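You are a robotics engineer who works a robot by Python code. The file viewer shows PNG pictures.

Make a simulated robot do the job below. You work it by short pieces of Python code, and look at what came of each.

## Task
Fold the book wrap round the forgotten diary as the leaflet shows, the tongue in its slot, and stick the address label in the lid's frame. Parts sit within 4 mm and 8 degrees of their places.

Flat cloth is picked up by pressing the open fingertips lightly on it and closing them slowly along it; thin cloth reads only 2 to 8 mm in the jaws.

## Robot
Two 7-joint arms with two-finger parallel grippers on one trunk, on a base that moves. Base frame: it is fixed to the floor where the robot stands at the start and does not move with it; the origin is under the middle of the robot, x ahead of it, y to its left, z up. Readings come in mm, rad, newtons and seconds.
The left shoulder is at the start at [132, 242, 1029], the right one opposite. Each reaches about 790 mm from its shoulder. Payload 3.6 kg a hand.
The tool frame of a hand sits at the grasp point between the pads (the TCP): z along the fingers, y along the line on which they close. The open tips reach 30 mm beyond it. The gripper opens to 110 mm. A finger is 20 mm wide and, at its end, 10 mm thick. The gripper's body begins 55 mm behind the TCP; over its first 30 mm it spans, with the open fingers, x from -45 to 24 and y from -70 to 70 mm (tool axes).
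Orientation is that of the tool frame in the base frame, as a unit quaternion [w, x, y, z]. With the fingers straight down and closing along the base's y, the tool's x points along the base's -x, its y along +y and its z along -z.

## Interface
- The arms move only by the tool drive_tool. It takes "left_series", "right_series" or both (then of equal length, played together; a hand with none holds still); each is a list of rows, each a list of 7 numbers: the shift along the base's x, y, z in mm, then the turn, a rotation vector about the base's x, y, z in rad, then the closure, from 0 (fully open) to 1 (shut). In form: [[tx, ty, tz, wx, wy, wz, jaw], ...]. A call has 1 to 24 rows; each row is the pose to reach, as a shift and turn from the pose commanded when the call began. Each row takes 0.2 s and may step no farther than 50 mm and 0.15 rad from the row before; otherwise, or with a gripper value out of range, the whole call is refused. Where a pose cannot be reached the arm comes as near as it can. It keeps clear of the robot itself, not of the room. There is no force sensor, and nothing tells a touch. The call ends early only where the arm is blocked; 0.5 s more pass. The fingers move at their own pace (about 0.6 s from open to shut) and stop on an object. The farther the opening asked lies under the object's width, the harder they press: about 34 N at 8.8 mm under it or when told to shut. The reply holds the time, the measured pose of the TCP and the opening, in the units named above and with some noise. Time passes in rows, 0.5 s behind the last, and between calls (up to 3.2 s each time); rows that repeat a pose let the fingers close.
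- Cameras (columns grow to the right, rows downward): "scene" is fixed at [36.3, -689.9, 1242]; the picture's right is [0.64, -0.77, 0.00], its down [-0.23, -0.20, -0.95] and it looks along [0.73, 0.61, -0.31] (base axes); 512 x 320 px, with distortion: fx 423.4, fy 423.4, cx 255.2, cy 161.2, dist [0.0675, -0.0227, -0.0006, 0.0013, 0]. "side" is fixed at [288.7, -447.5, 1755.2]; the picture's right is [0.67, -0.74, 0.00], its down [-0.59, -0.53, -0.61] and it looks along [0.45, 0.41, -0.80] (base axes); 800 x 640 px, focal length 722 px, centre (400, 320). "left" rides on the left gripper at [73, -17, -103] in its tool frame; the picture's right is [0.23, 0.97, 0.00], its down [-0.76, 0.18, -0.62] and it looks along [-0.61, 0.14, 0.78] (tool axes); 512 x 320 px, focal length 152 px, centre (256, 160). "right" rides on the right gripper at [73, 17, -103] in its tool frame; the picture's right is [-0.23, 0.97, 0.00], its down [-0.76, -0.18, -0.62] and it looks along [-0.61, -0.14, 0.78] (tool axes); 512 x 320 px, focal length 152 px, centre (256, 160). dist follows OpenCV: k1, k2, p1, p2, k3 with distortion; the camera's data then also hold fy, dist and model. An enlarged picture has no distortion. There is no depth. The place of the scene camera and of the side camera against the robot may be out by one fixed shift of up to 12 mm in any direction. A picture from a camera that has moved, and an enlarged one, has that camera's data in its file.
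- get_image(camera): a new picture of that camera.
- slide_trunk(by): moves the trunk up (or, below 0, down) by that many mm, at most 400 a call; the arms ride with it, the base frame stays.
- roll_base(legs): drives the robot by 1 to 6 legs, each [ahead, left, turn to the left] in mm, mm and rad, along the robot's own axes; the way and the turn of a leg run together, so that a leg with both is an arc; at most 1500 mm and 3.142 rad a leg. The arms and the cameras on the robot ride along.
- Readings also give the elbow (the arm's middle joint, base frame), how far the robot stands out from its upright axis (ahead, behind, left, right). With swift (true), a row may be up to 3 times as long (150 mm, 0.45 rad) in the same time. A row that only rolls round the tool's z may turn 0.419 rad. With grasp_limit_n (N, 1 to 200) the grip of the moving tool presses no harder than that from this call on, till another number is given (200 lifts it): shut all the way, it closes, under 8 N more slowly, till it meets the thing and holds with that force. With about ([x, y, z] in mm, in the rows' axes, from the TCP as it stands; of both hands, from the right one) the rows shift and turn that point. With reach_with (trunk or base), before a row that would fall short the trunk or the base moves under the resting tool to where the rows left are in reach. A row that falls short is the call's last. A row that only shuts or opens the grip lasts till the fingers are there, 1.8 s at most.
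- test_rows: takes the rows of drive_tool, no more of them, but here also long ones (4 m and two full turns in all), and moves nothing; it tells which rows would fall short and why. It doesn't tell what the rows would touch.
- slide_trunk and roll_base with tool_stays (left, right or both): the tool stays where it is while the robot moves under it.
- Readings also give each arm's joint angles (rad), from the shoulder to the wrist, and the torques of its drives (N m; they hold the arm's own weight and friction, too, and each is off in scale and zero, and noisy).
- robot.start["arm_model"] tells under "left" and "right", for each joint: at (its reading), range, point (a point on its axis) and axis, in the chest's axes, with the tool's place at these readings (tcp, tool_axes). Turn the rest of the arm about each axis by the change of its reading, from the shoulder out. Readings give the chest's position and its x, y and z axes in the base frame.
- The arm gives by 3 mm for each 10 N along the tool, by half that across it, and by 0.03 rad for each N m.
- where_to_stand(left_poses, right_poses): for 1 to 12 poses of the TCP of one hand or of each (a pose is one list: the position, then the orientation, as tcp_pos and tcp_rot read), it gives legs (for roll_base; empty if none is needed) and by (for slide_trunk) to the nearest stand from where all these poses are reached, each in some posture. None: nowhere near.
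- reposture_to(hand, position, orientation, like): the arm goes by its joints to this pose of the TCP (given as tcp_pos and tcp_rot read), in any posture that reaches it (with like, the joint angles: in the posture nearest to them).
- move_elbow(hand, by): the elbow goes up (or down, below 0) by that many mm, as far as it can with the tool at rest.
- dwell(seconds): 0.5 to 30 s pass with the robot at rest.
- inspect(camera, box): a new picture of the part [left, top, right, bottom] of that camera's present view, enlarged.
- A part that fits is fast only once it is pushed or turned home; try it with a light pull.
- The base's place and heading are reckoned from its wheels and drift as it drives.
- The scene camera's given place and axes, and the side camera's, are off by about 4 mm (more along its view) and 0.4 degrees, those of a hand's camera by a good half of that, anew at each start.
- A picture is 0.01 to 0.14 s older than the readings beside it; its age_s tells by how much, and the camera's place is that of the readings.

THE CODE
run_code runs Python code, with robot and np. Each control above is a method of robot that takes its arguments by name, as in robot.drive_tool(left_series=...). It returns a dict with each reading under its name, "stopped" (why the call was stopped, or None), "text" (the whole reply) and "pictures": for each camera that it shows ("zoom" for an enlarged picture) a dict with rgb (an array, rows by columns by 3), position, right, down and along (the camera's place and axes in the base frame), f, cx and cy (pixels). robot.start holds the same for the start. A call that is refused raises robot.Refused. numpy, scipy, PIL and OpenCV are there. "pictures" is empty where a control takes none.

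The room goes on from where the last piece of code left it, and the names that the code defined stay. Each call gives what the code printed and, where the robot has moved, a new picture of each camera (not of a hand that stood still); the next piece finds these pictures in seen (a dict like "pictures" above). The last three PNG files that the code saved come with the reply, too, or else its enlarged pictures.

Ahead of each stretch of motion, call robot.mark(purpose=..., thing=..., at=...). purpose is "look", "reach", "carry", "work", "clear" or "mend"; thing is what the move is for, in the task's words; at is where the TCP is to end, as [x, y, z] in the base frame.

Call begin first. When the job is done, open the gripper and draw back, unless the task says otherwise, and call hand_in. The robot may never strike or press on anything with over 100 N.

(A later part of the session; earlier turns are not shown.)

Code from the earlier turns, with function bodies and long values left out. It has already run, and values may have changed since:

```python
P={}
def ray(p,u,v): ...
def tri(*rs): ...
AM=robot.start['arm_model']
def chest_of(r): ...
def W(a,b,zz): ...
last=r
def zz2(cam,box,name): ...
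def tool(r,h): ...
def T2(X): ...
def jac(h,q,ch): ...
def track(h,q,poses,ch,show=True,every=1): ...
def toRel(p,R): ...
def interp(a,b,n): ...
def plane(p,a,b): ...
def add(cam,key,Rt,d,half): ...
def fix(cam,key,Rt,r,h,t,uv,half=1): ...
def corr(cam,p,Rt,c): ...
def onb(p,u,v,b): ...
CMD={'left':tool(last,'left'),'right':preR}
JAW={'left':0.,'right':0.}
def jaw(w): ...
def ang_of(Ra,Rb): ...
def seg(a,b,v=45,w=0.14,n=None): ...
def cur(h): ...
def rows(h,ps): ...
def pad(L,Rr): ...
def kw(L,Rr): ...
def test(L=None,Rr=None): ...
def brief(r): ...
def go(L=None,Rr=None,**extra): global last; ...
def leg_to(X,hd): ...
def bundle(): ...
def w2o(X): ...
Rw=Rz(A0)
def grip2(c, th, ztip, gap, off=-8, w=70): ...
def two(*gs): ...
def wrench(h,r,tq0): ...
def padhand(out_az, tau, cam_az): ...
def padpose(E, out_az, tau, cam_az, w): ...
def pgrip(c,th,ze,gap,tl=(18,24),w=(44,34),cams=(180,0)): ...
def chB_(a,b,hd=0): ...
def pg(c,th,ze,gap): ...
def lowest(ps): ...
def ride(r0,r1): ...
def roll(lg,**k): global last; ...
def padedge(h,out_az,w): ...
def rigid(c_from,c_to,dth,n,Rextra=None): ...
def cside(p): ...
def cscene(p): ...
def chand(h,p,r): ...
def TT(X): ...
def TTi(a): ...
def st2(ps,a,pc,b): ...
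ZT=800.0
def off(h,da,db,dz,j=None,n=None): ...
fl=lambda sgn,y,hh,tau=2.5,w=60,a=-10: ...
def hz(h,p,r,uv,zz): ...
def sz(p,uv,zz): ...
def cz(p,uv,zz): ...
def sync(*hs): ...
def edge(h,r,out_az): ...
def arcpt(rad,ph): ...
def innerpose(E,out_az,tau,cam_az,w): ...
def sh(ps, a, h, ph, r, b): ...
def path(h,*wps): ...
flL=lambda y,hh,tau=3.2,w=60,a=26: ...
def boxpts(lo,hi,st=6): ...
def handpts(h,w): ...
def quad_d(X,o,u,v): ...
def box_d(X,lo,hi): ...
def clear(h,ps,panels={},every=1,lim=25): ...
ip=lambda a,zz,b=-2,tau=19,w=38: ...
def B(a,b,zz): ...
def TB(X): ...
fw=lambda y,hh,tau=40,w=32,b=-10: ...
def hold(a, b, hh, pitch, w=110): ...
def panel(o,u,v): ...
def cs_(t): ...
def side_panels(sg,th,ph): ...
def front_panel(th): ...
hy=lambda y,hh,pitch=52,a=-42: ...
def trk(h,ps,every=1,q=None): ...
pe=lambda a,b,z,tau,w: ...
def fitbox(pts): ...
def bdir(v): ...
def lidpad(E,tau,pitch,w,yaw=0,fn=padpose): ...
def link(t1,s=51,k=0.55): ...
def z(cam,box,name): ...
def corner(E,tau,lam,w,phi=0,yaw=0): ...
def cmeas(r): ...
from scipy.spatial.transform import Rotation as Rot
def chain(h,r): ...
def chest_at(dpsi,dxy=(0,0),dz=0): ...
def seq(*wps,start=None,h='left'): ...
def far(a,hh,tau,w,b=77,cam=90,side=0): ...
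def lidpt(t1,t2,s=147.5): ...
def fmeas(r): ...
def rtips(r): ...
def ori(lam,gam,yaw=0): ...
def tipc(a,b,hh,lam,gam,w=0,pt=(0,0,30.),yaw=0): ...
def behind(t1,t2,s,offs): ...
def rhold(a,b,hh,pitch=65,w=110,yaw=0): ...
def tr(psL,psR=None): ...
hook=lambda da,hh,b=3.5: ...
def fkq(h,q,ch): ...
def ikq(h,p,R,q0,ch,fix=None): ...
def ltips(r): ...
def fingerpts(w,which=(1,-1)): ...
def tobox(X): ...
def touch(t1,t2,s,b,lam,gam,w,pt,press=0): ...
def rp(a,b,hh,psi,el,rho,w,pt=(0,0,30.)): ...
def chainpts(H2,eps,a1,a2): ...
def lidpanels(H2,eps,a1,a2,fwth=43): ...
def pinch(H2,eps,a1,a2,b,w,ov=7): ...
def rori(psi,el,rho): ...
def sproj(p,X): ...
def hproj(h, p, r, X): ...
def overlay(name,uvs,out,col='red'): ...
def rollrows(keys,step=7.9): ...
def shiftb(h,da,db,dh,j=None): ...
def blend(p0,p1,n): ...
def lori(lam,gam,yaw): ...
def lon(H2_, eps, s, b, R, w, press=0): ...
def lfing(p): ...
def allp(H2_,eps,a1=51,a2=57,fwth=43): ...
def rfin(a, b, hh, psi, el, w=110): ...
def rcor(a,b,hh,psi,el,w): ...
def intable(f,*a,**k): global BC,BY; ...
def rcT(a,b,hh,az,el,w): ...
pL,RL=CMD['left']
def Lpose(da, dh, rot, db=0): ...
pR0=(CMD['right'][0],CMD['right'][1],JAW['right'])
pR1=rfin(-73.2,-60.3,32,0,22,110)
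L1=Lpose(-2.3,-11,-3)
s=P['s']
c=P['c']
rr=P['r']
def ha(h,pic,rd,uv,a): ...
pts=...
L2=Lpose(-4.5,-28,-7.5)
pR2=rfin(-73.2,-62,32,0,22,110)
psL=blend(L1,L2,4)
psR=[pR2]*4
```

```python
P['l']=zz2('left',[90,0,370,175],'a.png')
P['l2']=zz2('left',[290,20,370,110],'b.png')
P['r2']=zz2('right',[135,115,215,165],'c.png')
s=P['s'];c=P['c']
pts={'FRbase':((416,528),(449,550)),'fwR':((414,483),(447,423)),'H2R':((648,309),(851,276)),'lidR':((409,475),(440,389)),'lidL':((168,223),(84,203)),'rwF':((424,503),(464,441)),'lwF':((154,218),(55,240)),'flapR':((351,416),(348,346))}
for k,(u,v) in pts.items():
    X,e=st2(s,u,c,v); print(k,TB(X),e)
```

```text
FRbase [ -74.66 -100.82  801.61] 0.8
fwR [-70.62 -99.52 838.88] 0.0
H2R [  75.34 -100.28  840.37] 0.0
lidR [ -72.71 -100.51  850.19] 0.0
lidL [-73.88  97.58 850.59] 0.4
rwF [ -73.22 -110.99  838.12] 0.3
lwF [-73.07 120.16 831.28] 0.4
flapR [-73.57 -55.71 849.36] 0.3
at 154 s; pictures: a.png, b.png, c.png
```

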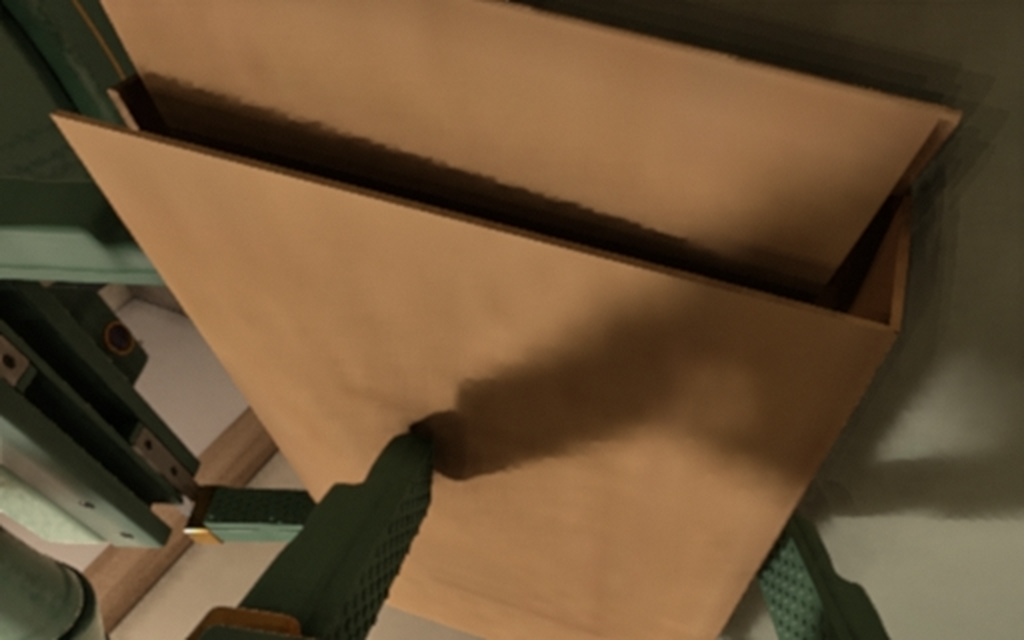

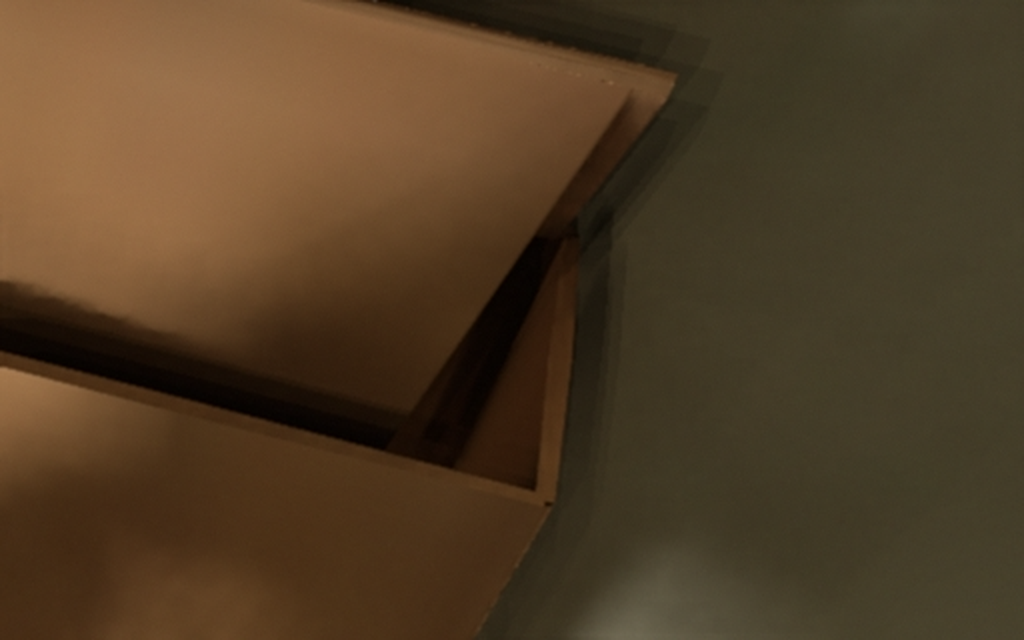

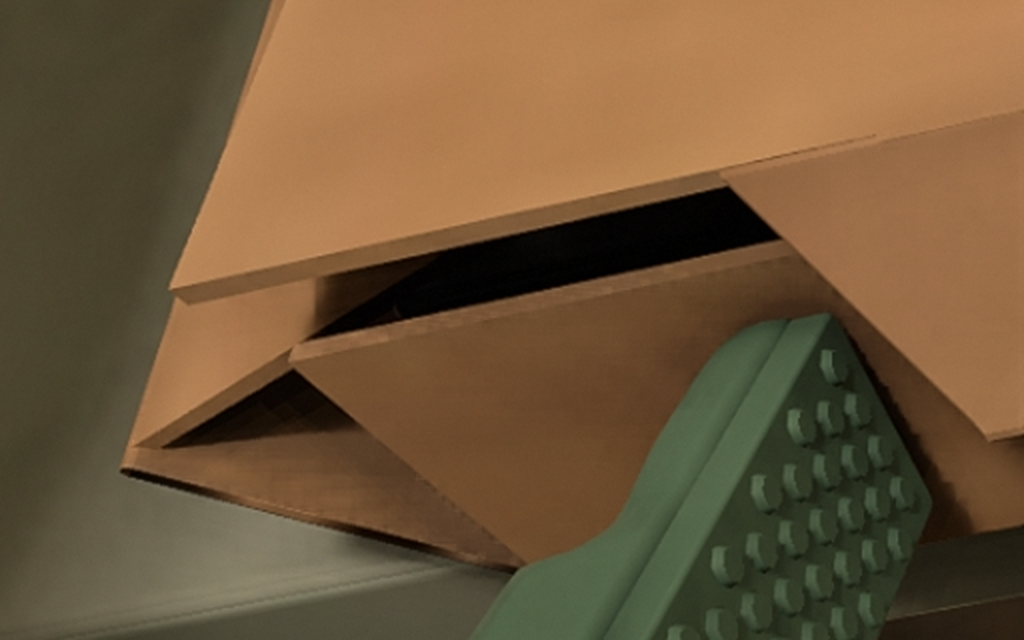

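```python
def lcor(a,b,hh,lam,gam,yaw,w):
    R=lori(lam,gam,yaw); return W(*B(a,b,ZT+hh))-R@np.array([10,-w/2,30.]),R,jaw(w)
def ang(Ra,Rb): return np.degrees(np.linalg.norm(Rot.from_matrix(Ra@Rb.T).as_rotvec()))
print(ang(CMD['left'][1],lori(18,25,-88.7)))
k0=(CMD['left'][0],CMD['left'][1],JAW['left'])
ks=[lcor(-16,40.5,52,13,25,-88,94),lcor(-16,40.5,54.5,3,22,-80,94),lcor(-16,40.5,54.5,1.5,15,-40,94),lcor(-16,40.5,54.5,6,12,-15,94),lcor(-16,40.5,54.5,17,12,0,94)]
psL=seq(*ks,start=k0)
print(len(psL))
for p_ in psL: print(lfing(p_))
ke=lcor(-16,40.5,54.5,24,12,0,63)
psL2=blend(ks[-1],ke,4)
for p_ in psL2: print('c',lfing(p_))
print(tr(psL+psL2))
trk('left',psL+psL2,3)
clear('left',psL+psL2,every=3)
```

```text
3.2854155648329084
16
[[-16.0, 40.5, 52.0], [75.8, 34.8, 32.8], [76.5, 16.7, 41.3], [85.6, 34.2, 30.8]]
[[-16.4, 40.3, 53.2], [76.7, 44.8, 41.2], [78.6, 26.5, 49.1], [86.6, 45.3, 39.9]]
[[-16.0, 40.5, 54.5], [76.8, 55.0, 49.9], [80.0, 36.7, 57.4], [86.6, 56.5, 49.5]]
[[-17.3, 39.8, 54.8], [73.1, 65.2, 50.0], [78.5, 47.3, 57.1], [82.7, 67.9, 49.5]]
[[-18.1, 39.4, 54.9], [68.7, 75.2, 50.2], [76.2, 58.0, 56.9], [77.9, 79.1, 49.7]]
[[-18.3, 39.1, 55.0], [63.6, 85.0, 50.5], [73.2, 68.6, 56.8], [72.3, 89.9, 50.0]]
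[[-18.0, 39.2, 54.9], [57.9, 94.5, 50.9], [69.4, 79.2, 56.8], [66.0, 100.4, 50.5]]
[[-17.2, 39.6, 54.8], [51.7, 103.5, 51.5], [64.9, 89.6, 57.0], [59.0, 110.3, 51.1]]
[[-16.0, 40.5, 54.5], [44.9, 112.1, 52.1], [59.7, 99.7, 57.3], [51.4, 119.7, 51.9]]
[[-16.5, 39.9, 54.6], [36.5, 117.4, 50.2], [52.6, 106.7, 55.2], [42.2, 125.6, 49.7]]
[[-16.7, 39.7, 54.6], [27.9, 122.2, 48.3], [45.1, 113.3, 53.1], [32.6, 131.0, 47.7]]
[[-16.5, 39.9, 54.6], [19.1, 126.5, 46.6], [37.3, 119.5, 51.0], [22.9, 135.7, 45.7]]
[[-16.0, 40.5, 54.5], [10.2, 130.3, 44.9], [29.1, 125.2, 49.0], [13.0, 139.8, 43.9]]
[[-16.2, 40.0, 54.4], [3.2, 130.7, 39.0], [22.5, 127.3, 43.2], [5.3, 140.4, 37.3]]
[[-16.2, 40.0, 54.4], [-3.6, 130.7, 33.2], [15.9, 129.0, 37.5], [-2.3, 140.4, 31.0]]
[[-16.0, 40.5, 54.5], [-10.3, 130.4, 27.6], [9.3, 130.4, 31.8], [-9.7, 140.0, 24.8]]
c [[-16.1, 40.6, 54.8], [-10.3, 122.2, 27.7], [9.3, 122.2, 31.8], [-9.6, 131.7, 24.5]]
c [[-16.1, 40.6, 54.9], [-10.4, 114.1, 28.0], [9.2, 114.1, 32.2], [-9.6, 123.5, 24.6]]
c [[-16.1, 40.6, 54.8], [-10.5, 106.0, 28.6], [9.1, 106.0, 32.8], [-9.7, 115.3, 24.9]]
c [[-16.0, 40.5, 54.5], [-10.7, 98.1, 29.4], [8.9, 98.1, 33.6], [-9.8, 107.2, 25.5]]
every row is in reach
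l 0 err 0.0 [ 0.73 -0.01  0.1   1.2   2.54  2.56  0.8 ] elb [-254.3   132.69  996.88] wr [  29.84   98.85 1040.91]
l 3 err 0.0 [ 0.57 -0.11  0.17  1.56  2.38  2.46  1.07] elb [-301.14  110.66  968.31] wr [ -27.2    99.49 1061.3 ]
l 6 err 0.0 [ 0.51 -0.2   0.22  1.68  2.21  2.41  1.35] elb [-322.59   88.73  962.89] wr [ -52.07   94.85 1065.82]
l 9 err 0.0 [ 0.48 -0.28  0.25  1.75  2.07  2.38  1.62] elb [-337.45   68.64  963.09] wr [ -68.35   90.13 1067.68]
l 12 err 0.0 [ 0.47 -0.34  0.31  1.79  1.98  2.38  1.85] elb [-346.67   53.6   965.52] wr [ -78.17   94.48 1065.79]
l 15 err 0.0 [ 0.45 -0.4   0.46  1.85  2.11  2.33  2.  ] elb [-358.08   42.24  966.48] wr [ -93.93  127.35 1048.93]
l 18 err 0.0 [ 0.45 -0.4   0.5   1.83  2.18  2.35  1.98] elb [-356.53   42.37  966.98] wr [ -92.68  134.19 1042.95]
l 19 err 0.0 [ 0.46 -0.4   0.51  1.83  2.2   2.36  1.98] elb [-356.03   42.52  967.1 ] wr [ -92.2   136.35 1040.63]
0 [ -9.89  18.98 873.14] f+/diary 14 f-/diary 17
3 [-17.43  32.03 883.93] f+/diary 18 f-/diary 20
6 [-25.07  44.87 884.49] f+/diary 16 f-/diary 20
9 [-33.93  56.37 883.89] f+/diary 24 f-/diary 20
12 [-45.25  65.19 880.96] f-/diary 20
15 [-55.96  71.88 871.2 ] f+/table 25 f-/diary 20
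18 [-55.87  62.33 870.94] f+/table 25 f+/diary 12 f-/diary 20
19 [-55.84  59.15 870.85] f+/diary 4 f-/diary 19
at 154 s; pictures: scene, side
```

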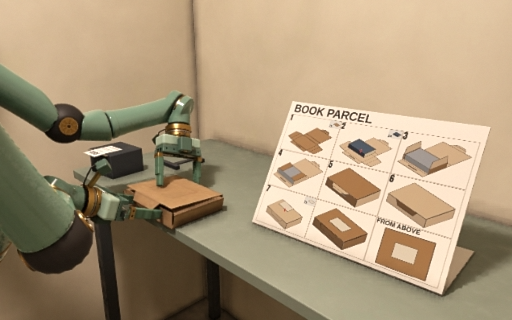

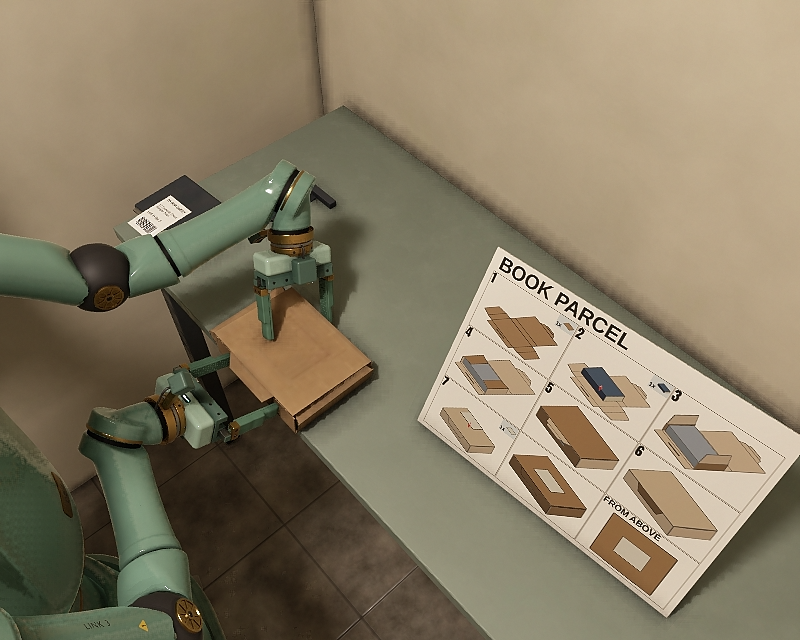

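```python
def swivel(h,q,dz):
    ch=chest_of(last); q=np.array(q,float); p0_,R0_,pts,J=jac(h,q,ch); z0=pts[3][2]; sg=None
    for it in range(400):
        p,R,pts,J=jac(h,q,ch)
        nv=np.linalg.svd(J)[2][-1]
        d=(jac(h,q+0.01*nv,ch)[2][3]-pts[3])
        out=(Rw.T@d)[1]*(1 if h=='left' else -1)+d[2]
        q=q+0.01*nv*np.sign(out)
        q=track(h,q,[(p0_,R0_)],ch,False)
        if jac(h,q,ch)[2][3][2]-z0>=dz: break
    return q
qL=np.array(last['left_joint angles'])
print(np.array(AM['left']['range']))
def mk(g1,g2,g3,yawf=0,bf=40.5):
    ks=[lcor(-16,40.5,52,13,25,-88,94),lcor(-16,40.5,54.5,3,g1,-80,94),lcor(-16,40.5,54.5,1.5,g2,-45,94),lcor(-16,40.5,54.5,7,(g2+g3)/2,-20,94),lcor(-16,bf,54.5,17,g3,yawf,94)]
    return seq(*ks,start=k0)+blend(ks[-1],lcor(-16,bf,54.5,24,g3,yawf,63),3)
for dz in (0,20,40):
    q_=swivel('left',qL,dz) if dz else qL
    for g in ((18,4,2),):
        print('dz',dz,g); ps_=mk(*g); trk('left',ps_,4,q=q_)
print('R'); trk('right',[pR2],1)
```

```text
[[-1.15  2.97]
 [-0.4   2.57]
 [-2.57  2.57]
 [ 0.03  2.51]
 [-2.86  2.86]
 [-2.86  2.86]
 [-3.    3.  ]]
dz 0 (18, 4, 2)
l 0 err 0.0 [ 0.73 -0.01  0.1   1.2   2.54  2.56  0.8 ] elb [-254.3   132.69  996.88] wr [  29.84   98.85 1040.91]
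l 4 err 0.0 [ 0.6  -0.08  0.09  1.52  2.31  2.51  1.1 ] elb [-291.74  116.    972.76] wr [ -20.23   80.66 1066.83]
l 8 err 0.0 [ 0.59 -0.11  0.04  1.55  2.    2.63  1.47] elb [-295.85  107.97  972.13] wr [ -29.01   59.34 1073.37]
l 12 err 0.0 [ 0.55 -0.15  0.16  1.62  1.92  2.7   1.73] elb [-309.61  100.2   966.23] wr [ -38.62   87.7  1067.36]
l 16 err 0.0 [ 0.5  -0.26  0.39  1.71  2.01  2.63  1.96] elb [-330.81   76.61  963.08] wr [ -59.62  130.57 1048.85]
l 18 err 0.0 [ 0.51 -0.28  0.43  1.69  2.08  2.62  1.95] elb [-330.64   71.74  964.97] wr [ -59.43  136.46 1042.9 ]
dz 20 (18, 4, 2)
l 0 err 0.0 [ 0.73  0.11 -0.08  1.2   2.86  2.42  1.02] elb [-248.94  164.14  998.09] wr [  29.85   98.85 1040.91]
l 4 err 0.0 [ 0.6   0.08 -0.1   1.52  2.61  2.41  1.35] elb [-282.13  160.56  972.84] wr [ -20.22   80.66 1066.83]
l 8 err 0.0 [ 0.6   0.08 -0.17  1.55  2.32  2.58  1.73] elb [-281.59  159.3   973.27] wr [ -29.     59.33 1073.37]
l 12 err 0.0 [ 0.54  0.04 -0.04  1.62  2.22  2.66  1.99] elb [-300.31  152.94  962.12] wr [ -38.61   87.71 1067.36]
l 16 err 0.0 [ 0.45 -0.1   0.22  1.71  2.26  2.6   2.18] elb [-331.75  121.57  950.47] wr [ -59.61  130.57 1048.85]
l 18 err 0.0 [ 0.45 -0.14  0.28  1.69  2.31  2.57  2.17] elb [-333.15  112.62  951.67] wr [ -59.42  136.46 1042.9 ]
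dz 40 (18, 4, 2)
l 0 err 0.0 [ 0.73  0.11 -0.08  1.2   2.86  2.42  1.02] elb [-248.94  164.14  998.09] wr [  29.85   98.85 1040.91]
l 4 err 0.0 [ 0.6   0.08 -0.1   1.52  2.61  2.41  1.35] elb [-282.13  160.56  972.84] wr [ -20.22   80.66 1066.83]
l 8 err 0.0 [ 0.6   0.08 -0.17  1.55  2.32  2.58  1.73] elb [-281.59  159.3   973.27] wr [ -29.     59.33 1073.37]
l 12 err 0.0 [ 0.54  0.04 -0.04  1.62  2.22  2.66  1.99] elb [-300.31  152.94  962.12] wr [ -38.61   87.71 1067.36]
l 16 err 0.0 [ 0.45 -0.1   0.22  1.71  2.26  2.6   2.18] elb [-331.75  121.57  950.47] wr [ -59.61  130.57 1048.85]
l 18 err 0.0 [ 0.45 -0.14  0.28  1.69  2.31  2.57  2.17] elb [-333.15  112.62  951.67] wr [ -59.42  136.46 1042.9 ]
R
r 0 err 0.0 [ 0.56 -0.   -1.55  1.47 -0.29 -1.54 -1.15] elb [-414.11 -297.27  953.15] wr [-327.27  -25.32  905.16]
at 154 s; pictures: none, as the robot has not moved
```

```python
def hb(h,pic,rd,uv,b):
    cam=chand(h,pic,rd); o,d=ray(cam,uv[0]/2,uv[1]/2)
    o_=tobox(np.array([o]))[0]; d_=tobox(np.array([o+d]))[0]-o_
    return np.round(o_+d_*(b-o_[1])/d_[1],1)
for k,uv,hh in (('H2L',(552,503),841),('back base',(579,238),801),('lw top rear',(677,74),831.5),('lw base rear',(560,235),801.5)):
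    print(k,TB(hz('left',P['l2'],last,uv,hh)))
ks=[lcor(-18.5,40.5,52,16,25,-88,94),lcor(-18,43,54.5,4,19,-82,94),lcor(-18,52,54.5,1.5,9,-55,94),lcor(-18,58,54.5,7,4,-36,94),lcor(-18,58,54.5,19,3,-28,94)]
psA=seq(*ks,start=k0)
ke=lcor(-18,26,54.5,19,3,-28,94)
psB=blend(ks[-1],ke,4)
for p_ in psA+psB: print(lfing(p_))
print(tr(psA+psB))
trk('left',psA+psB,3)
```

```text
H2L [ 73.08  98.88 841.  ]
back base [ 70.18  98.28 801.  ]
lw top rear [ 68.04 120.91 831.5 ]
lw base rear [ 68.46  98.34 801.5 ]
[[-18.5, 40.5, 52.0], [72.2, 32.7, 28.5], [72.8, 14.6, 37.0], [81.8, 31.9, 26.0]]
[[-18.7, 41.1, 52.8], [73.6, 39.7, 34.8], [74.8, 21.3, 42.6], [83.4, 39.6, 32.9]]
[[-18.5, 41.9, 53.6], [74.6, 46.8, 41.4], [76.5, 28.2, 48.5], [84.5, 47.3, 40.1]]
[[-18.0, 43.0, 54.5], [75.2, 53.9, 48.3], [77.8, 35.2, 54.8], [85.1, 55.1, 47.6]]
[[-18.8, 45.0, 54.8], [72.3, 67.3, 48.8], [77.3, 48.7, 54.4], [82.0, 69.6, 48.1]]
[[-19.0, 47.1, 54.9], [68.7, 80.4, 49.6], [75.9, 62.3, 54.4], [78.1, 83.9, 49.0]]
[[-18.7, 49.4, 54.8], [64.3, 93.2, 50.7], [73.6, 75.9, 54.6], [73.2, 97.9, 50.2]]
[[-18.0, 52.0, 54.5], [59.2, 105.6, 52.1], [70.5, 89.4, 55.2], [67.4, 111.3, 51.8]]
[[-18.5, 53.8, 54.6], [52.3, 115.3, 48.8], [65.4, 100.4, 51.5], [59.9, 121.8, 48.2]]
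[[-18.5, 55.8, 54.6], [45.1, 124.4, 45.8], [59.8, 111.1, 47.9], [51.8, 131.7, 44.9]]
[[-18.0, 58.0, 54.5], [37.5, 133.0, 43.1], [53.6, 121.3, 44.5], [43.4, 141.0, 41.9]]
[[-18.3, 57.7, 54.4], [31.4, 134.7, 33.2], [48.3, 124.1, 34.5], [36.6, 142.9, 31.0]]
[[-18.0, 58.0, 54.5], [25.1, 135.7, 23.9], [42.8, 126.3, 25.0], [29.7, 144.0, 20.7]]
[[-18.0, 50.0, 54.5], [25.1, 127.7, 23.9], [42.8, 118.3, 25.0], [29.7, 136.0, 20.7]]
[[-18.0, 42.0, 54.5], [25.1, 119.7, 23.9], [42.8, 110.3, 25.0], [29.7, 128.0, 20.7]]
[[-18.0, 34.0, 54.5], [25.1, 111.7, 23.9], [42.8, 102.3, 25.0], [29.7, 120.0, 20.7]]
[[-18.0, 26.0, 54.5], [25.1, 103.7, 23.9], [42.8, 94.3, 25.0], [29.7, 112.0, 20.7]]
every row is in reach
l 0 err 0.0 [0.76 0.   0.08 1.14 2.55 2.59 0.78] elb [-247.15  134.72 1002.8 ] wr [  37.95   97.02 1036.14]
l 3 err 0.0 [ 0.61 -0.05  0.09  1.48  2.41  2.52  0.96] elb [-285.43  124.53  975.04] wr [ -11.52   89.86 1062.16]
l 6 err 0.0 [ 0.57 -0.09  0.08  1.58  2.2   2.54  1.24] elb [-299.8   116.76  967.7 ] wr [ -31.1    83.3  1070.18]
l 9 err 0.0 [ 0.57 -0.08  0.1   1.58  2.05  2.66  1.44] elb [-298.56  119.49  967.85] wr [ -28.79   91.49 1069.14]
l 12 err 0.0 [ 0.6  -0.06  0.25  1.47  2.09  2.79  1.51] elb [-289.67  128.43  971.59] wr [ -10.46  138.4  1047.47]
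l 15 err 0.0 [ 0.61 -0.12  0.25  1.46  2.07  2.73  1.56] elb [-290.67  108.39  975.25] wr [ -10.37  114.4  1047.47]
l 16 err 0.0 [ 0.62 -0.14  0.26  1.45  2.06  2.72  1.58] elb [-291.05  101.78  976.78] wr [ -10.34  106.4  1047.47]
at 154 s; pictures: scene, side
```

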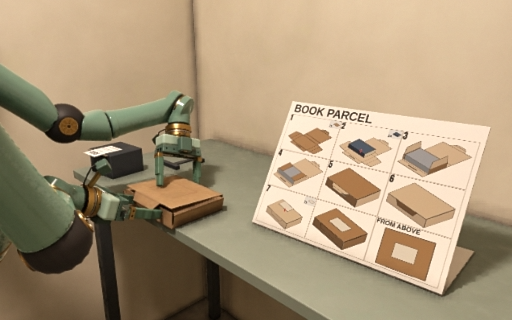

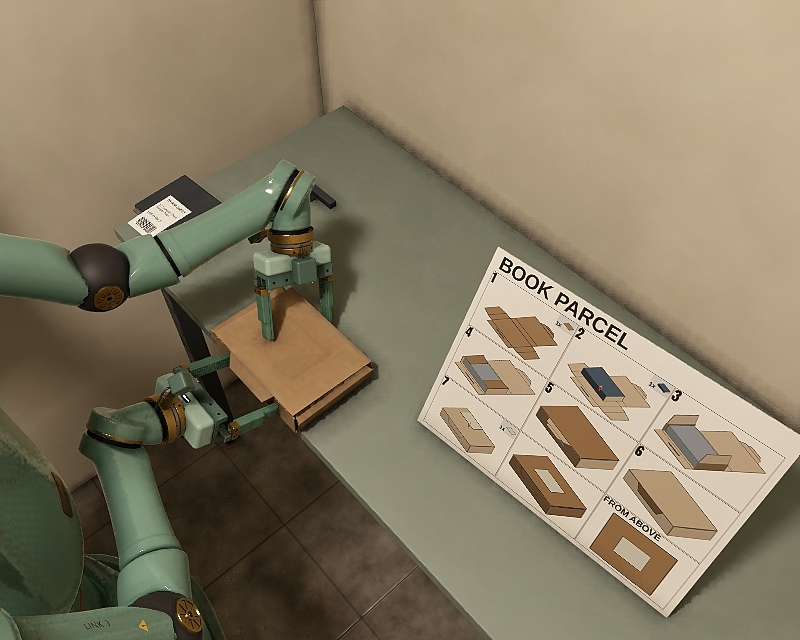

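```python
ks=[lcor(-20,40.5,51,16,25,-88,94),lcor(-21,41.5,53.5,11,23,-87,94),lcor(-21,44,54.5,3.5,18,-81,94),lcor(-21,54,54.5,1.5,9,-55,94),lcor(-21,61,54.5,7,4,-36,94),lcor(-21,61,54.5,19,3,-28,94)]
psA=seq(*ks,start=k0)
ke=lcor(-21,28,54.5,19,3,-28,94)
psB=blend(ks[-1],ke,4)
for p_ in (psA+psB)[:5]: print(lfing(p_))
pR3=rfin(-78.2,-62,32,0,22,110)
psL=psA+psB; psR=[pR2]*3+[pR3]*(len(psL)-3)
print(tr(psL,psR))
robot.mark(purpose='mend',thing='left side wall of the book wrap',at=[float(v) for v in ke[0]])
r=go(psL,psR)
P['s']=zz2('side',[180,260,400,470],'a.png')
P['r']=zz2('right',[128,20,384,180],'b.png')
P['c']=zz2('scene',[120,160,240,240],'c.png')
print(rtips(last)); print(lfing((*tool(last,'left'),jaw(94)))); print(last['left_joint torques'])
```

```text
[[-20.0, 40.5, 51.0], [70.7, 32.7, 27.5], [71.3, 14.6, 36.0], [80.3, 31.9, 25.0]]
[[-21.0, 41.5, 53.5], [71.5, 39.3, 37.0], [72.5, 20.9, 44.8], [81.4, 39.1, 35.2]]
[[-21.2, 42.6, 54.0], [72.0, 48.1, 42.8], [73.9, 29.5, 49.8], [81.9, 48.7, 41.6]]
[[-21.0, 44.0, 54.5], [71.9, 56.9, 49.0], [74.9, 38.1, 55.2], [81.8, 58.3, 48.5]]
[[-21.7, 46.2, 54.8], [69.1, 70.0, 49.4], [74.2, 51.4, 54.8], [78.7, 72.5, 48.8]]
every row is in reach
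left tcp [-32.52  51.06 869.8 ] dev [1.37 1.83 1.73] rot dev 0.4 w 94.5 [ 0.6  -0.14  0.25  1.49  2.01  2.78  1.52] elb [-290.85  103.84  973.2 ]
right tcp [-156.94  -24.02  834.2 ] dev [-0.89  0.66  0.23] rot dev 1.0 w 110.1 [ 0.54 -0.   -1.54  1.5  -0.28 -1.57 -1.16] elb [-419.76 -296.35  949.8 ]
[[-79.82 -56.79 832.  ]
 [-79.95 -66.79 832.03]
 [-78.41  53.3  831.69]
 [-78.28  63.3  831.66]]
[[-19.4, 29.7, 56.0], [23.3, 107.8, 25.8], [41.0, 98.5, 26.8], [27.8, 116.1, 22.6]]
[13.1, -4.14, -3.3, 2.75, 0.78, 0.84, -0.03]
at 158 s; pictures: scene, right, left, side, a.png, b.png, c.png
```

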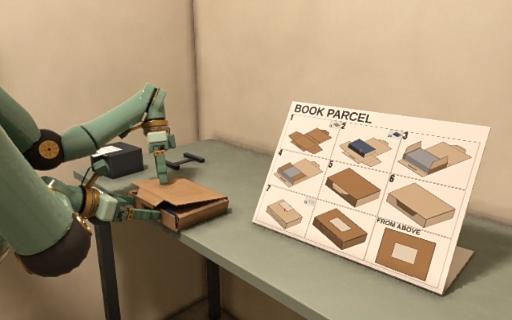

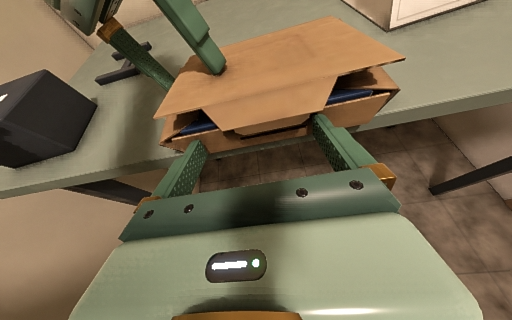

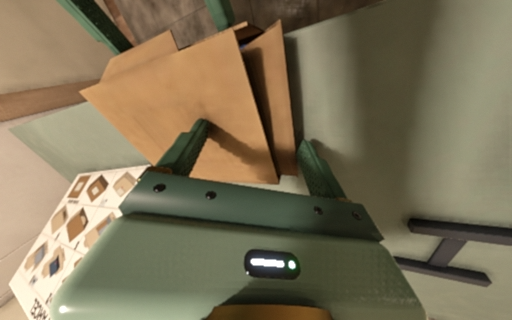

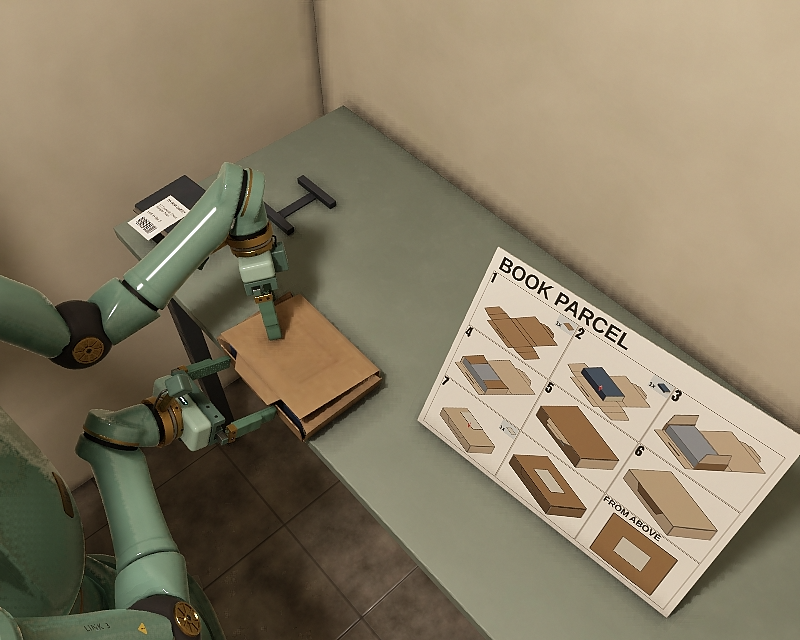

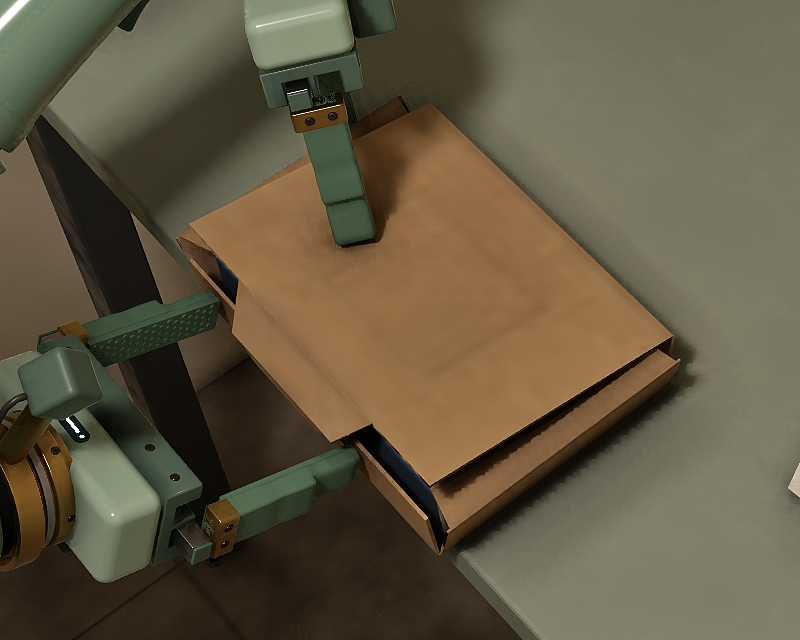

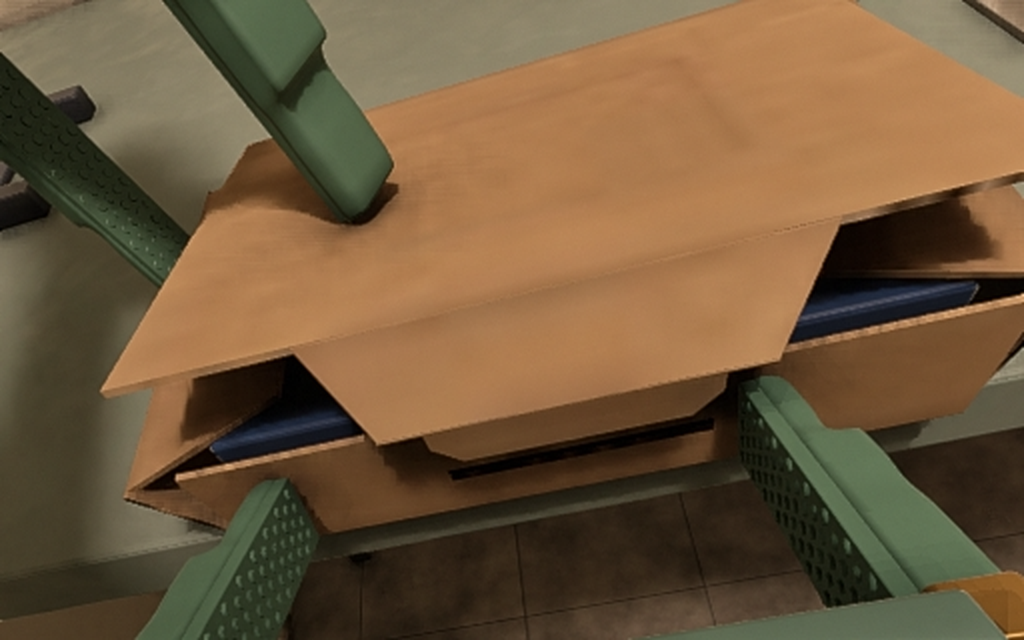

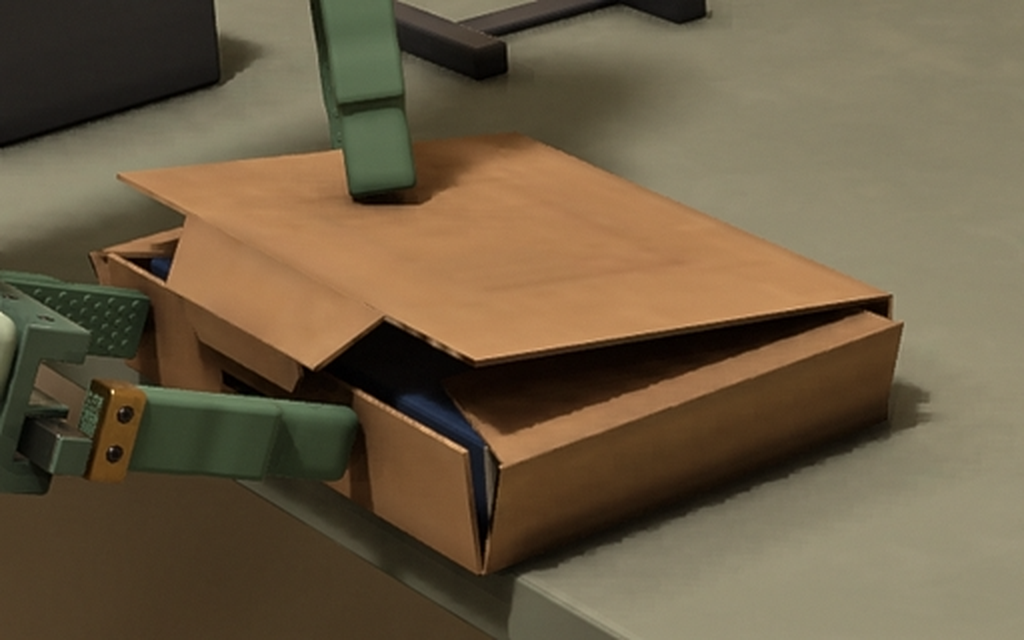

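```python
s=P['s'];c=P['c'];rr=P['r']
pts={'FRbase':((440,554),(482,574)),'fwR':((429,518),(465,448)),'fwL':((187,246),(107,252)),'H2R':((672,337),(892,295)),'lidR':((432,486),(477,360)),'lidL':((191,224),(118,175)),'rwF':((447,532),(499,466)),'rwB':((679,360),(904,323)),'lwF':((177,237),(89,253)),'flapR':((372,424),(385,318)),'kneeR':((333,442),(319,370))}
XX={}
for k,(u,v) in pts.items():
    X,e=st2(s,u,c,v); XX[k]=X; print(k,X,TB(X),e)
print('H2L',TB(sz(s,(431,103),840.5)),'lwB',TB(sz(s,(401,96),832)))
P['l']=zz2('left',[190,0,350,200],'a.png')
P['l2']=zz2('left',[225,5,305,55],'b.png')
P['r2']=zz2('right',[150,110,230,160],'c.png')
```

```text
FRbase [-121.07 -141.6   801.09] [ -75.19 -119.04  801.09] 0.0
fwR [-123.42 -142.08  840.34] [ -77.54 -119.51  840.34] 0.5
fwL [-117.68   67.99  835.14] [-71.07  90.54 835.14] 0.1
H2R [  27.28 -143.45  841.06] [  73.15 -121.41  841.06] 0.4
lidR [-118.34 -142.5   865.  ] [ -72.46 -119.95  865.  ] 0.2
lidL [-116.28   57.31  863.71] [-69.7   79.85 863.71] 0.3
rwF [-120.47 -152.51  837.53] [ -74.63 -129.95  837.53] 0.1
rwB [  22.98 -153.6   836.33] [  68.83 -131.54  836.33] 0.5
lwF [-117.77   79.12  831.57] [-71.12 101.67 831.57] 0.3
flapR [-118.36  -96.64  863.27] [-72.32 -74.09 863.27] 0.0
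kneeR [-133.55  -83.81  848.05] [-87.47 -61.21 848.05] 0.4
H2L [ 76.71  77.71 840.5 ] lwB [ 71.32  98.65 832.  ]
at 158 s; pictures: a.png, b.png, c.png
```

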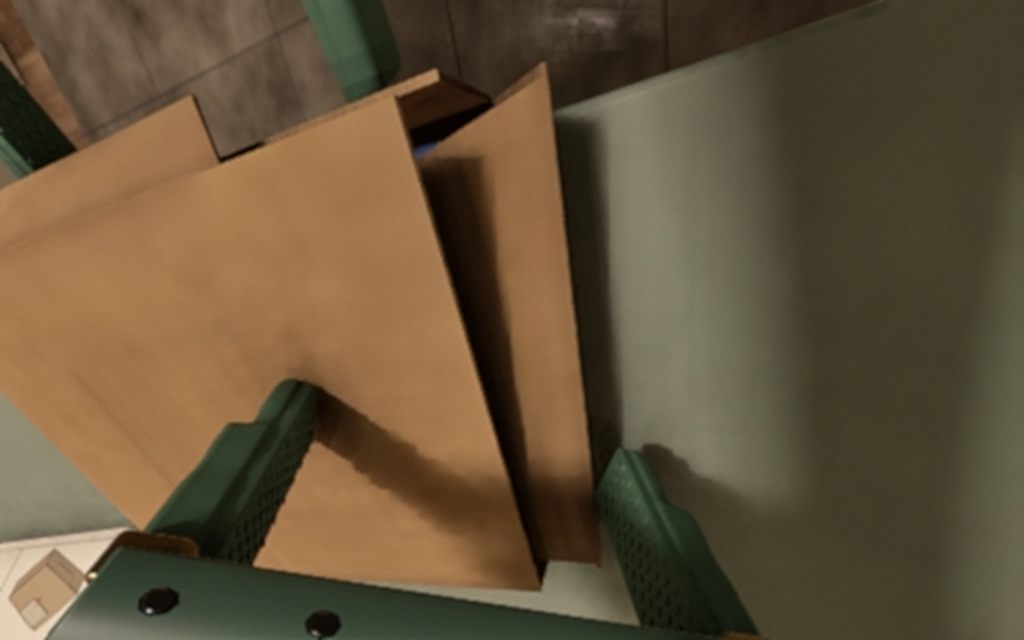

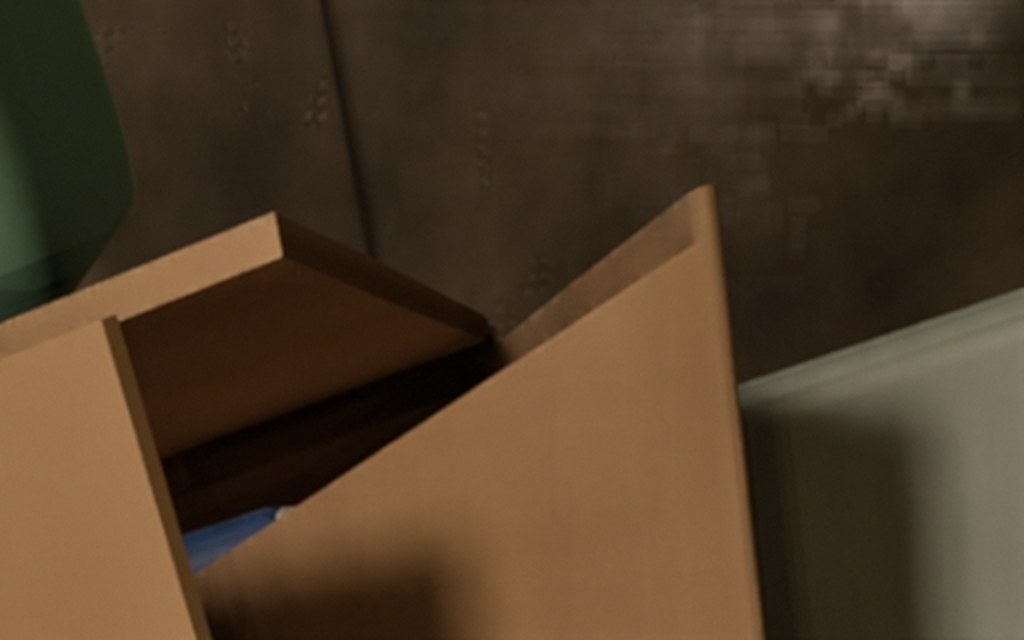

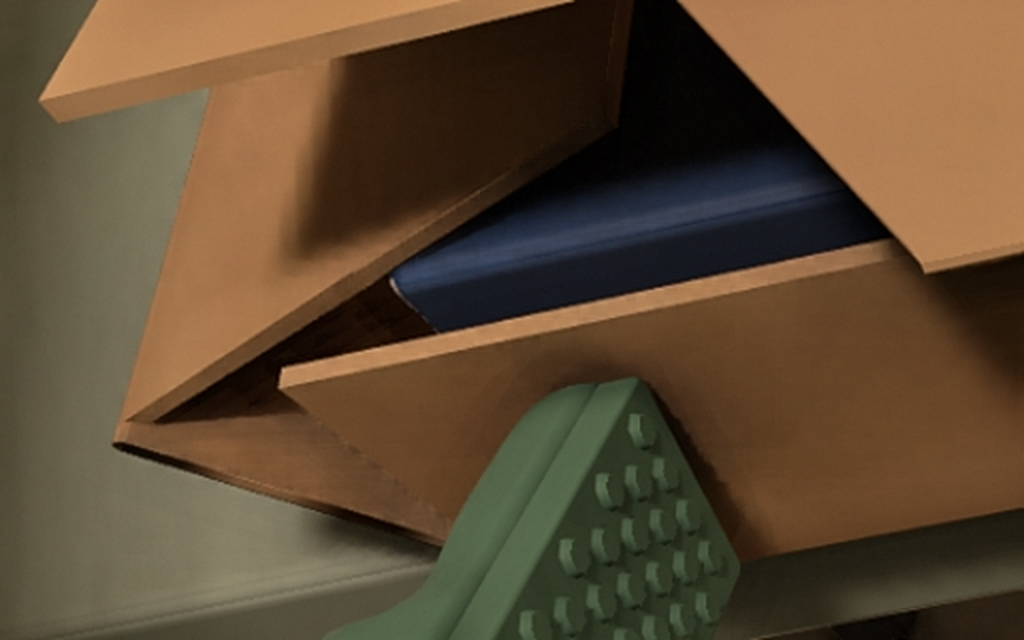

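```python
BC,BY=fitbox([(XX['FRbase'],(-72.8,-100)),(XX['rwF'],(-71.3,-110.5)),(XX['rwB'],(71.3,-110.5)),(XX['lwF'],(-71.3,120.7)),(sz(s,(401,96),832),(71.3,120.7))])
print(BC,BY)
for k,X in XX.items(): print(k,TB(X))
print('H2L',TB(sz(s,(431,103),840.5)))
r2=P['r2']
print('R',rtips(last))
print('lwF',ha('right',r2,last,(114,443),-72.5))
print('flap hinge top',ha('right',r2,last,(128,421),-71),'bottom',ha('right',r2,last,(157,421),-71))
for a_ in (-57.5,-58.7): print('flap tip',ha('right',r2,last,(604,112),a_),ha('right',r2,last,(618,127),a_))
print('fwL',ha('right',r2,last,(279,386),-76))
print('lidL',ha('right',r2,last,(40,100),-72),ha('right',r2,last,(59,122),-72))
for a_ in (-60,-63,-66): print('diary corner',ha('right',r2,last,(392,274),a_))
def hh2(h1,p1,u1,h2,p2,u2):
    o,d=ray(chand(h1,p1,last),u1[0]/2,u1[1]/2);o2,d2=ray(chand(h2,p2,last),u2[0]/2,u2[1]/2)
    x,e=tri((o,d),(o2,d2)); return np.round(tobox(np.array([x]))[0],1),round(e[0],1)
print('lwF',hh2('right',r2,(114,443),'left',P['l2'],(712,184)))
print('fwL',hh2('right',r2,(279,386),'left',P['l2'],(274,211)))
print('lidL',hh2('right',r2,(40,100),'left',P['l2'],(105,320)))
print('diary',hh2('right',r2,(392,274),'left',P['l2'],(285,508)))
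print(lfing((*tool(last,'left'),jaw(94))))
```

```text
res [[-0.4, -0.3], [0.4, 0.1], [-0.4, -0.2], [0.1, -0.3], [0.2, 0.7]]
[-47.61 -42.63] -0.5825872638917583
FRbase [-72.45 -99.72 801.09]
fwR [ -74.8  -100.22  840.34]
fwL [-71.19 109.9  835.14]
H2R [  75.91 -100.06  841.06]
lidR [ -69.71 -100.59  865.  ]
lidL [-69.68  99.23 863.71]
rwF [ -71.74 -110.61  837.53]
rwB [  71.72 -110.25  836.33]
lwF [-71.4  121.03 831.57]
flapR [-70.2  -54.73 863.27]
kneeR [-85.52 -42.06 848.05]
H2L [ 76.75  99.08 840.5 ]
R [[-77.94 -37.54 832.  ]
 [-77.93 -47.54 832.03]
 [-78.03  72.56 831.69]
 [-78.04  82.56 831.66]]
lwF [-72.5 124.   30.2]
flap hinge top [-71.  122.5  30.9] bottom [-71.  120.3  30.1]
flap tip [-57.5  75.1  39.9] [-57.5  74.9  38.1]
flap tip [-58.7  74.4  41. ] [-58.7  74.2  39.2]
fwL [-76.  103.   36.6]
lidL [-72.  101.   64.3] [-72.  101.4  62.2]
diary corner [-60.  100.3  30. ]
diary corner [-63.   97.8  33. ]
diary corner [-66.   95.2  35.9]
lwF (array([-73.5, 121. ,  32.3]), np.float64(1.2))
fwL (array([-77.8,  99.5,  39.6]), np.float64(1.2))
lidL (array([-71.7,  99.7,  64.9]), np.float64(1.2))
diary (array([-65.5,  94.9,  36. ]), np.float64(0.6))
[[-18.7, 49.8, 56.0], [22.9, 128.5, 25.8], [40.7, 119.4, 26.8], [27.4, 136.8, 22.6]]
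at 158 s; pictures: none, as the robot has not moved
```

```python
from scipy.optimize import fsolve
def lsolve(inner,bo,ho,gam,yaw):
    def f(x):
        R=lori(x[0],gam,yaw); p=W(*B(inner[0],inner[1],ZT+inner[2]))-R@np.array([10,-x[1]/2,30.])
        Q=tobox(np.array([p+R@np.array([-10,x[1]/2,30.])]))[0]; return [Q[1]-bo,Q[2]-ho]
    x=fsolve(f,[25,80]); return lcor(*inner,x[0],gam,yaw,x[1]),x
k0=(CMD['left'][0],CMD['left'][1],JAW['left']); print(lfing(k0))
for gam,yaw in ((8,-26),(12,-22)):
    out=[]
    for inner,bo,ho in (((-19,50,61),121,24),((-17,50,67),121,24),((-17,50,67),114,27),((-17,51,67),108,29),((-17,52,67),102,30.5),((-17,53,67),96,31.5)):
        p_,x=lsolve(inner,bo,ho,gam,yaw); out.append(p_); print(np.round(x,1),lfing(p_))
    psL=seq(*out,start=k0); print(len(psL),tr(psL)); trk('left',psL,2)
```

```text
[[-20.3, 48.0, 54.5], [21.8, 126.4, 23.9], [39.6, 117.2, 25.0], [26.3, 134.7, 20.7]]
[23.7 99.8] [[-19.0, 50.0, 61.0], [26.1, 129.7, 21.2], [43.9, 121.0, 24.0], [30.6, 137.7, 17.2]]
[ 26.7 102.8] [[-17.0, 50.0, 67.0], [29.0, 129.7, 21.2], [46.8, 121.0, 24.0], [33.5, 137.4, 16.8]]
[27.3 94.3] [[-17.0, 50.0, 67.0], [25.1, 122.7, 24.2], [42.9, 114.0, 27.0], [29.6, 130.4, 19.7]]
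[28.5 86.3] [[-17.0, 51.0, 67.0], [21.4, 116.7, 26.2], [39.2, 108.0, 29.0], [25.9, 124.3, 21.5]]
[30.3 78.7] [[-17.0, 52.0, 67.0], [17.8, 110.7, 27.7], [35.6, 102.0, 30.5], [22.2, 118.1, 22.7]]
[32.7 71.5] [[-17.0, 53.0, 67.0], [14.2, 104.7, 28.7], [32.0, 96.0, 31.5], [18.6, 111.9, 23.4]]
6 every row is in reach
l 0 err 0.0 [ 0.6  -0.18  0.37  1.51  2.11  2.7   1.51] elb [-298.28   96.29  972.79] wr [ -19.75  134.51 1041.94]
l 2 err 0.0 [ 0.61 -0.15  0.38  1.48  2.14  2.76  1.48] elb [-292.27  103.09  974.52] wr [ -13.04  141.62 1040.64]
l 4 err 0.0 [ 0.61 -0.14  0.38  1.46  2.16  2.8   1.46] elb [-291.55  106.89  973.94] wr [ -11.58  145.31 1036.91]
l 5 err 0.0 [ 0.61 -0.13  0.38  1.44  2.18  2.82  1.44] elb [-289.94  110.05  974.16] wr [  -9.15  149.77 1032.49]
[25.6 97.6] [[-19.0, 50.0, 61.0], [22.1, 128.3, 19.8], [40.2, 121.0, 24.0], [26.3, 136.4, 15.6]]
[ 28.6 100.8] [[-17.0, 50.0, 67.0], [25.5, 128.3, 19.8], [43.6, 121.0, 24.0], [29.7, 136.1, 15.2]]
[29.2 92.5] [[-17.0, 50.0, 67.0], [21.9, 121.3, 22.8], [40.1, 114.0, 27.0], [26.2, 129.0, 18.1]]
[30.6 84.8] [[-17.0, 51.0, 67.0], [18.7, 115.3, 24.8], [36.8, 108.0, 29.0], [22.9, 122.9, 19.9]]
[32.5 77.4] [[-17.0, 52.0, 67.0], [15.5, 109.3, 26.3], [33.6, 102.0, 30.5], [19.7, 116.7, 21.1]]
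[35.1 70.5] [[-17.0, 53.0, 67.0], [12.4, 103.3, 27.3], [30.6, 96.0, 31.5], [16.6, 110.5, 21.7]]
7 every row is in reach
l 0 err 0.0 [ 0.58 -0.2   0.37  1.54  2.09  2.67  1.54] elb [-303.49   90.13  971.63] wr [ -25.43  127.79 1042.96]
l 2 err 0.0 [ 0.58 -0.21  0.47  1.55  2.19  2.65  1.52] elb [-304.74   88.77  971.36] wr [ -30.13  155.36 1034.48]
l 4 err 0.0 [ 0.58 -0.21  0.47  1.55  2.2   2.69  1.5 ] elb [-305.36   90.01  970.6 ] wr [ -30.33  155.21 1033.3 ]
l 6 err 0.0 [ 0.59 -0.19  0.48  1.51  2.24  2.74  1.47] elb [-302.37   96.25  970.38] wr [ -26.05  163.02 1025.3 ]
at 158 s; pictures: scene, side
```

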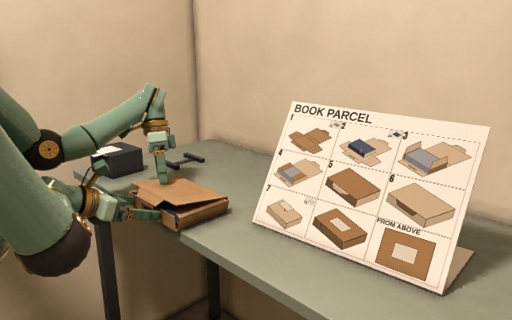

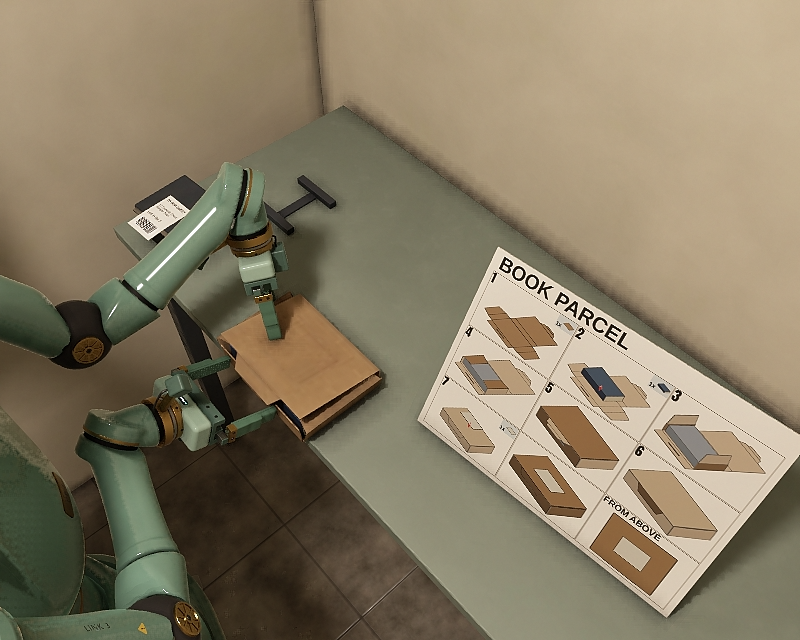

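```python
out=[]
for inner,bo,ho in (((-20,54,61),120,24),((-20,57,67),120,24),((-20,57,67),120,24),((-20,57.5,67),115,27),((-20,58,67),110,29),((-20,58.5,67),105,30.5)):
    p_,x=lsolve(inner,bo,ho,9,-25); print(np.round(x,1))
    if len(out)<3: p_=(p_[0],p_[1],jaw(94))
    out.append(p_); print(lfing(p_))
psL=out
pRa=(CMD['right'][0],CMD['right'][1],JAW['right']); pR4=rfin(-77.5,-62,32,0,22,110)
psR=blend(pRa,pR4,2)+[pR4]*4
print(tr(psL,psR))
robot.mark(purpose='mend',thing='left side wall of the book wrap',at=[float(v) for v in psL[-1][0]])
r=go(psL,psR)
P['s']=zz2('side',[180,260,400,470],'a.png')
P['r']=zz2('right',[128,20,384,180],'b.png')
P['l']=zz2('left',[190,0,350,200],'c.png')
print(rtips(last)); print(lfing((*tool(last,'left'),jaw(last['left_grip_width'])))); print(last['left_joint torques'])
```

```text
[25.5 94.2]
[[-20.0, 54.1, 61.0], [21.6, 128.3, 20.9], [39.5, 119.9, 24.0], [26.1, 136.2, 16.7]]
[29.6 94.5]
[[-19.9, 57.2, 66.9], [21.2, 128.2, 21.0], [39.1, 119.8, 24.1], [25.6, 135.7, 16.1]]
[29.6 94.5]
[[-19.9, 57.2, 66.9], [21.2, 128.2, 21.0], [39.1, 119.8, 24.1], [25.6, 135.7, 16.1]]
[29.9 87.5]
[[-20.0, 57.5, 67.0], [18.2, 123.3, 23.9], [36.1, 115.0, 27.0], [22.6, 130.9, 18.9]]
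[30.9 81.1]
[[-20.0, 58.0, 67.0], [15.3, 118.3, 25.9], [33.2, 110.0, 29.0], [19.7, 125.8, 20.8]]
[32.3 75.1]
[[-20.0, 58.5, 67.0], [12.5, 113.3, 27.4], [30.4, 105.0, 30.5], [16.8, 120.7, 22.1]]
every row is in reach
Traceback (most recent call last):
  File "code184", line 11, in <module>
    r=go(psL,psR)
  File "code23", line 40, in go
    r=robot.drive_tool(**kw(l,rr),**extra);last=r
Refused: row 1 steps farther than a row can; nothing moved
at 158 s; pictures: scene, side
```

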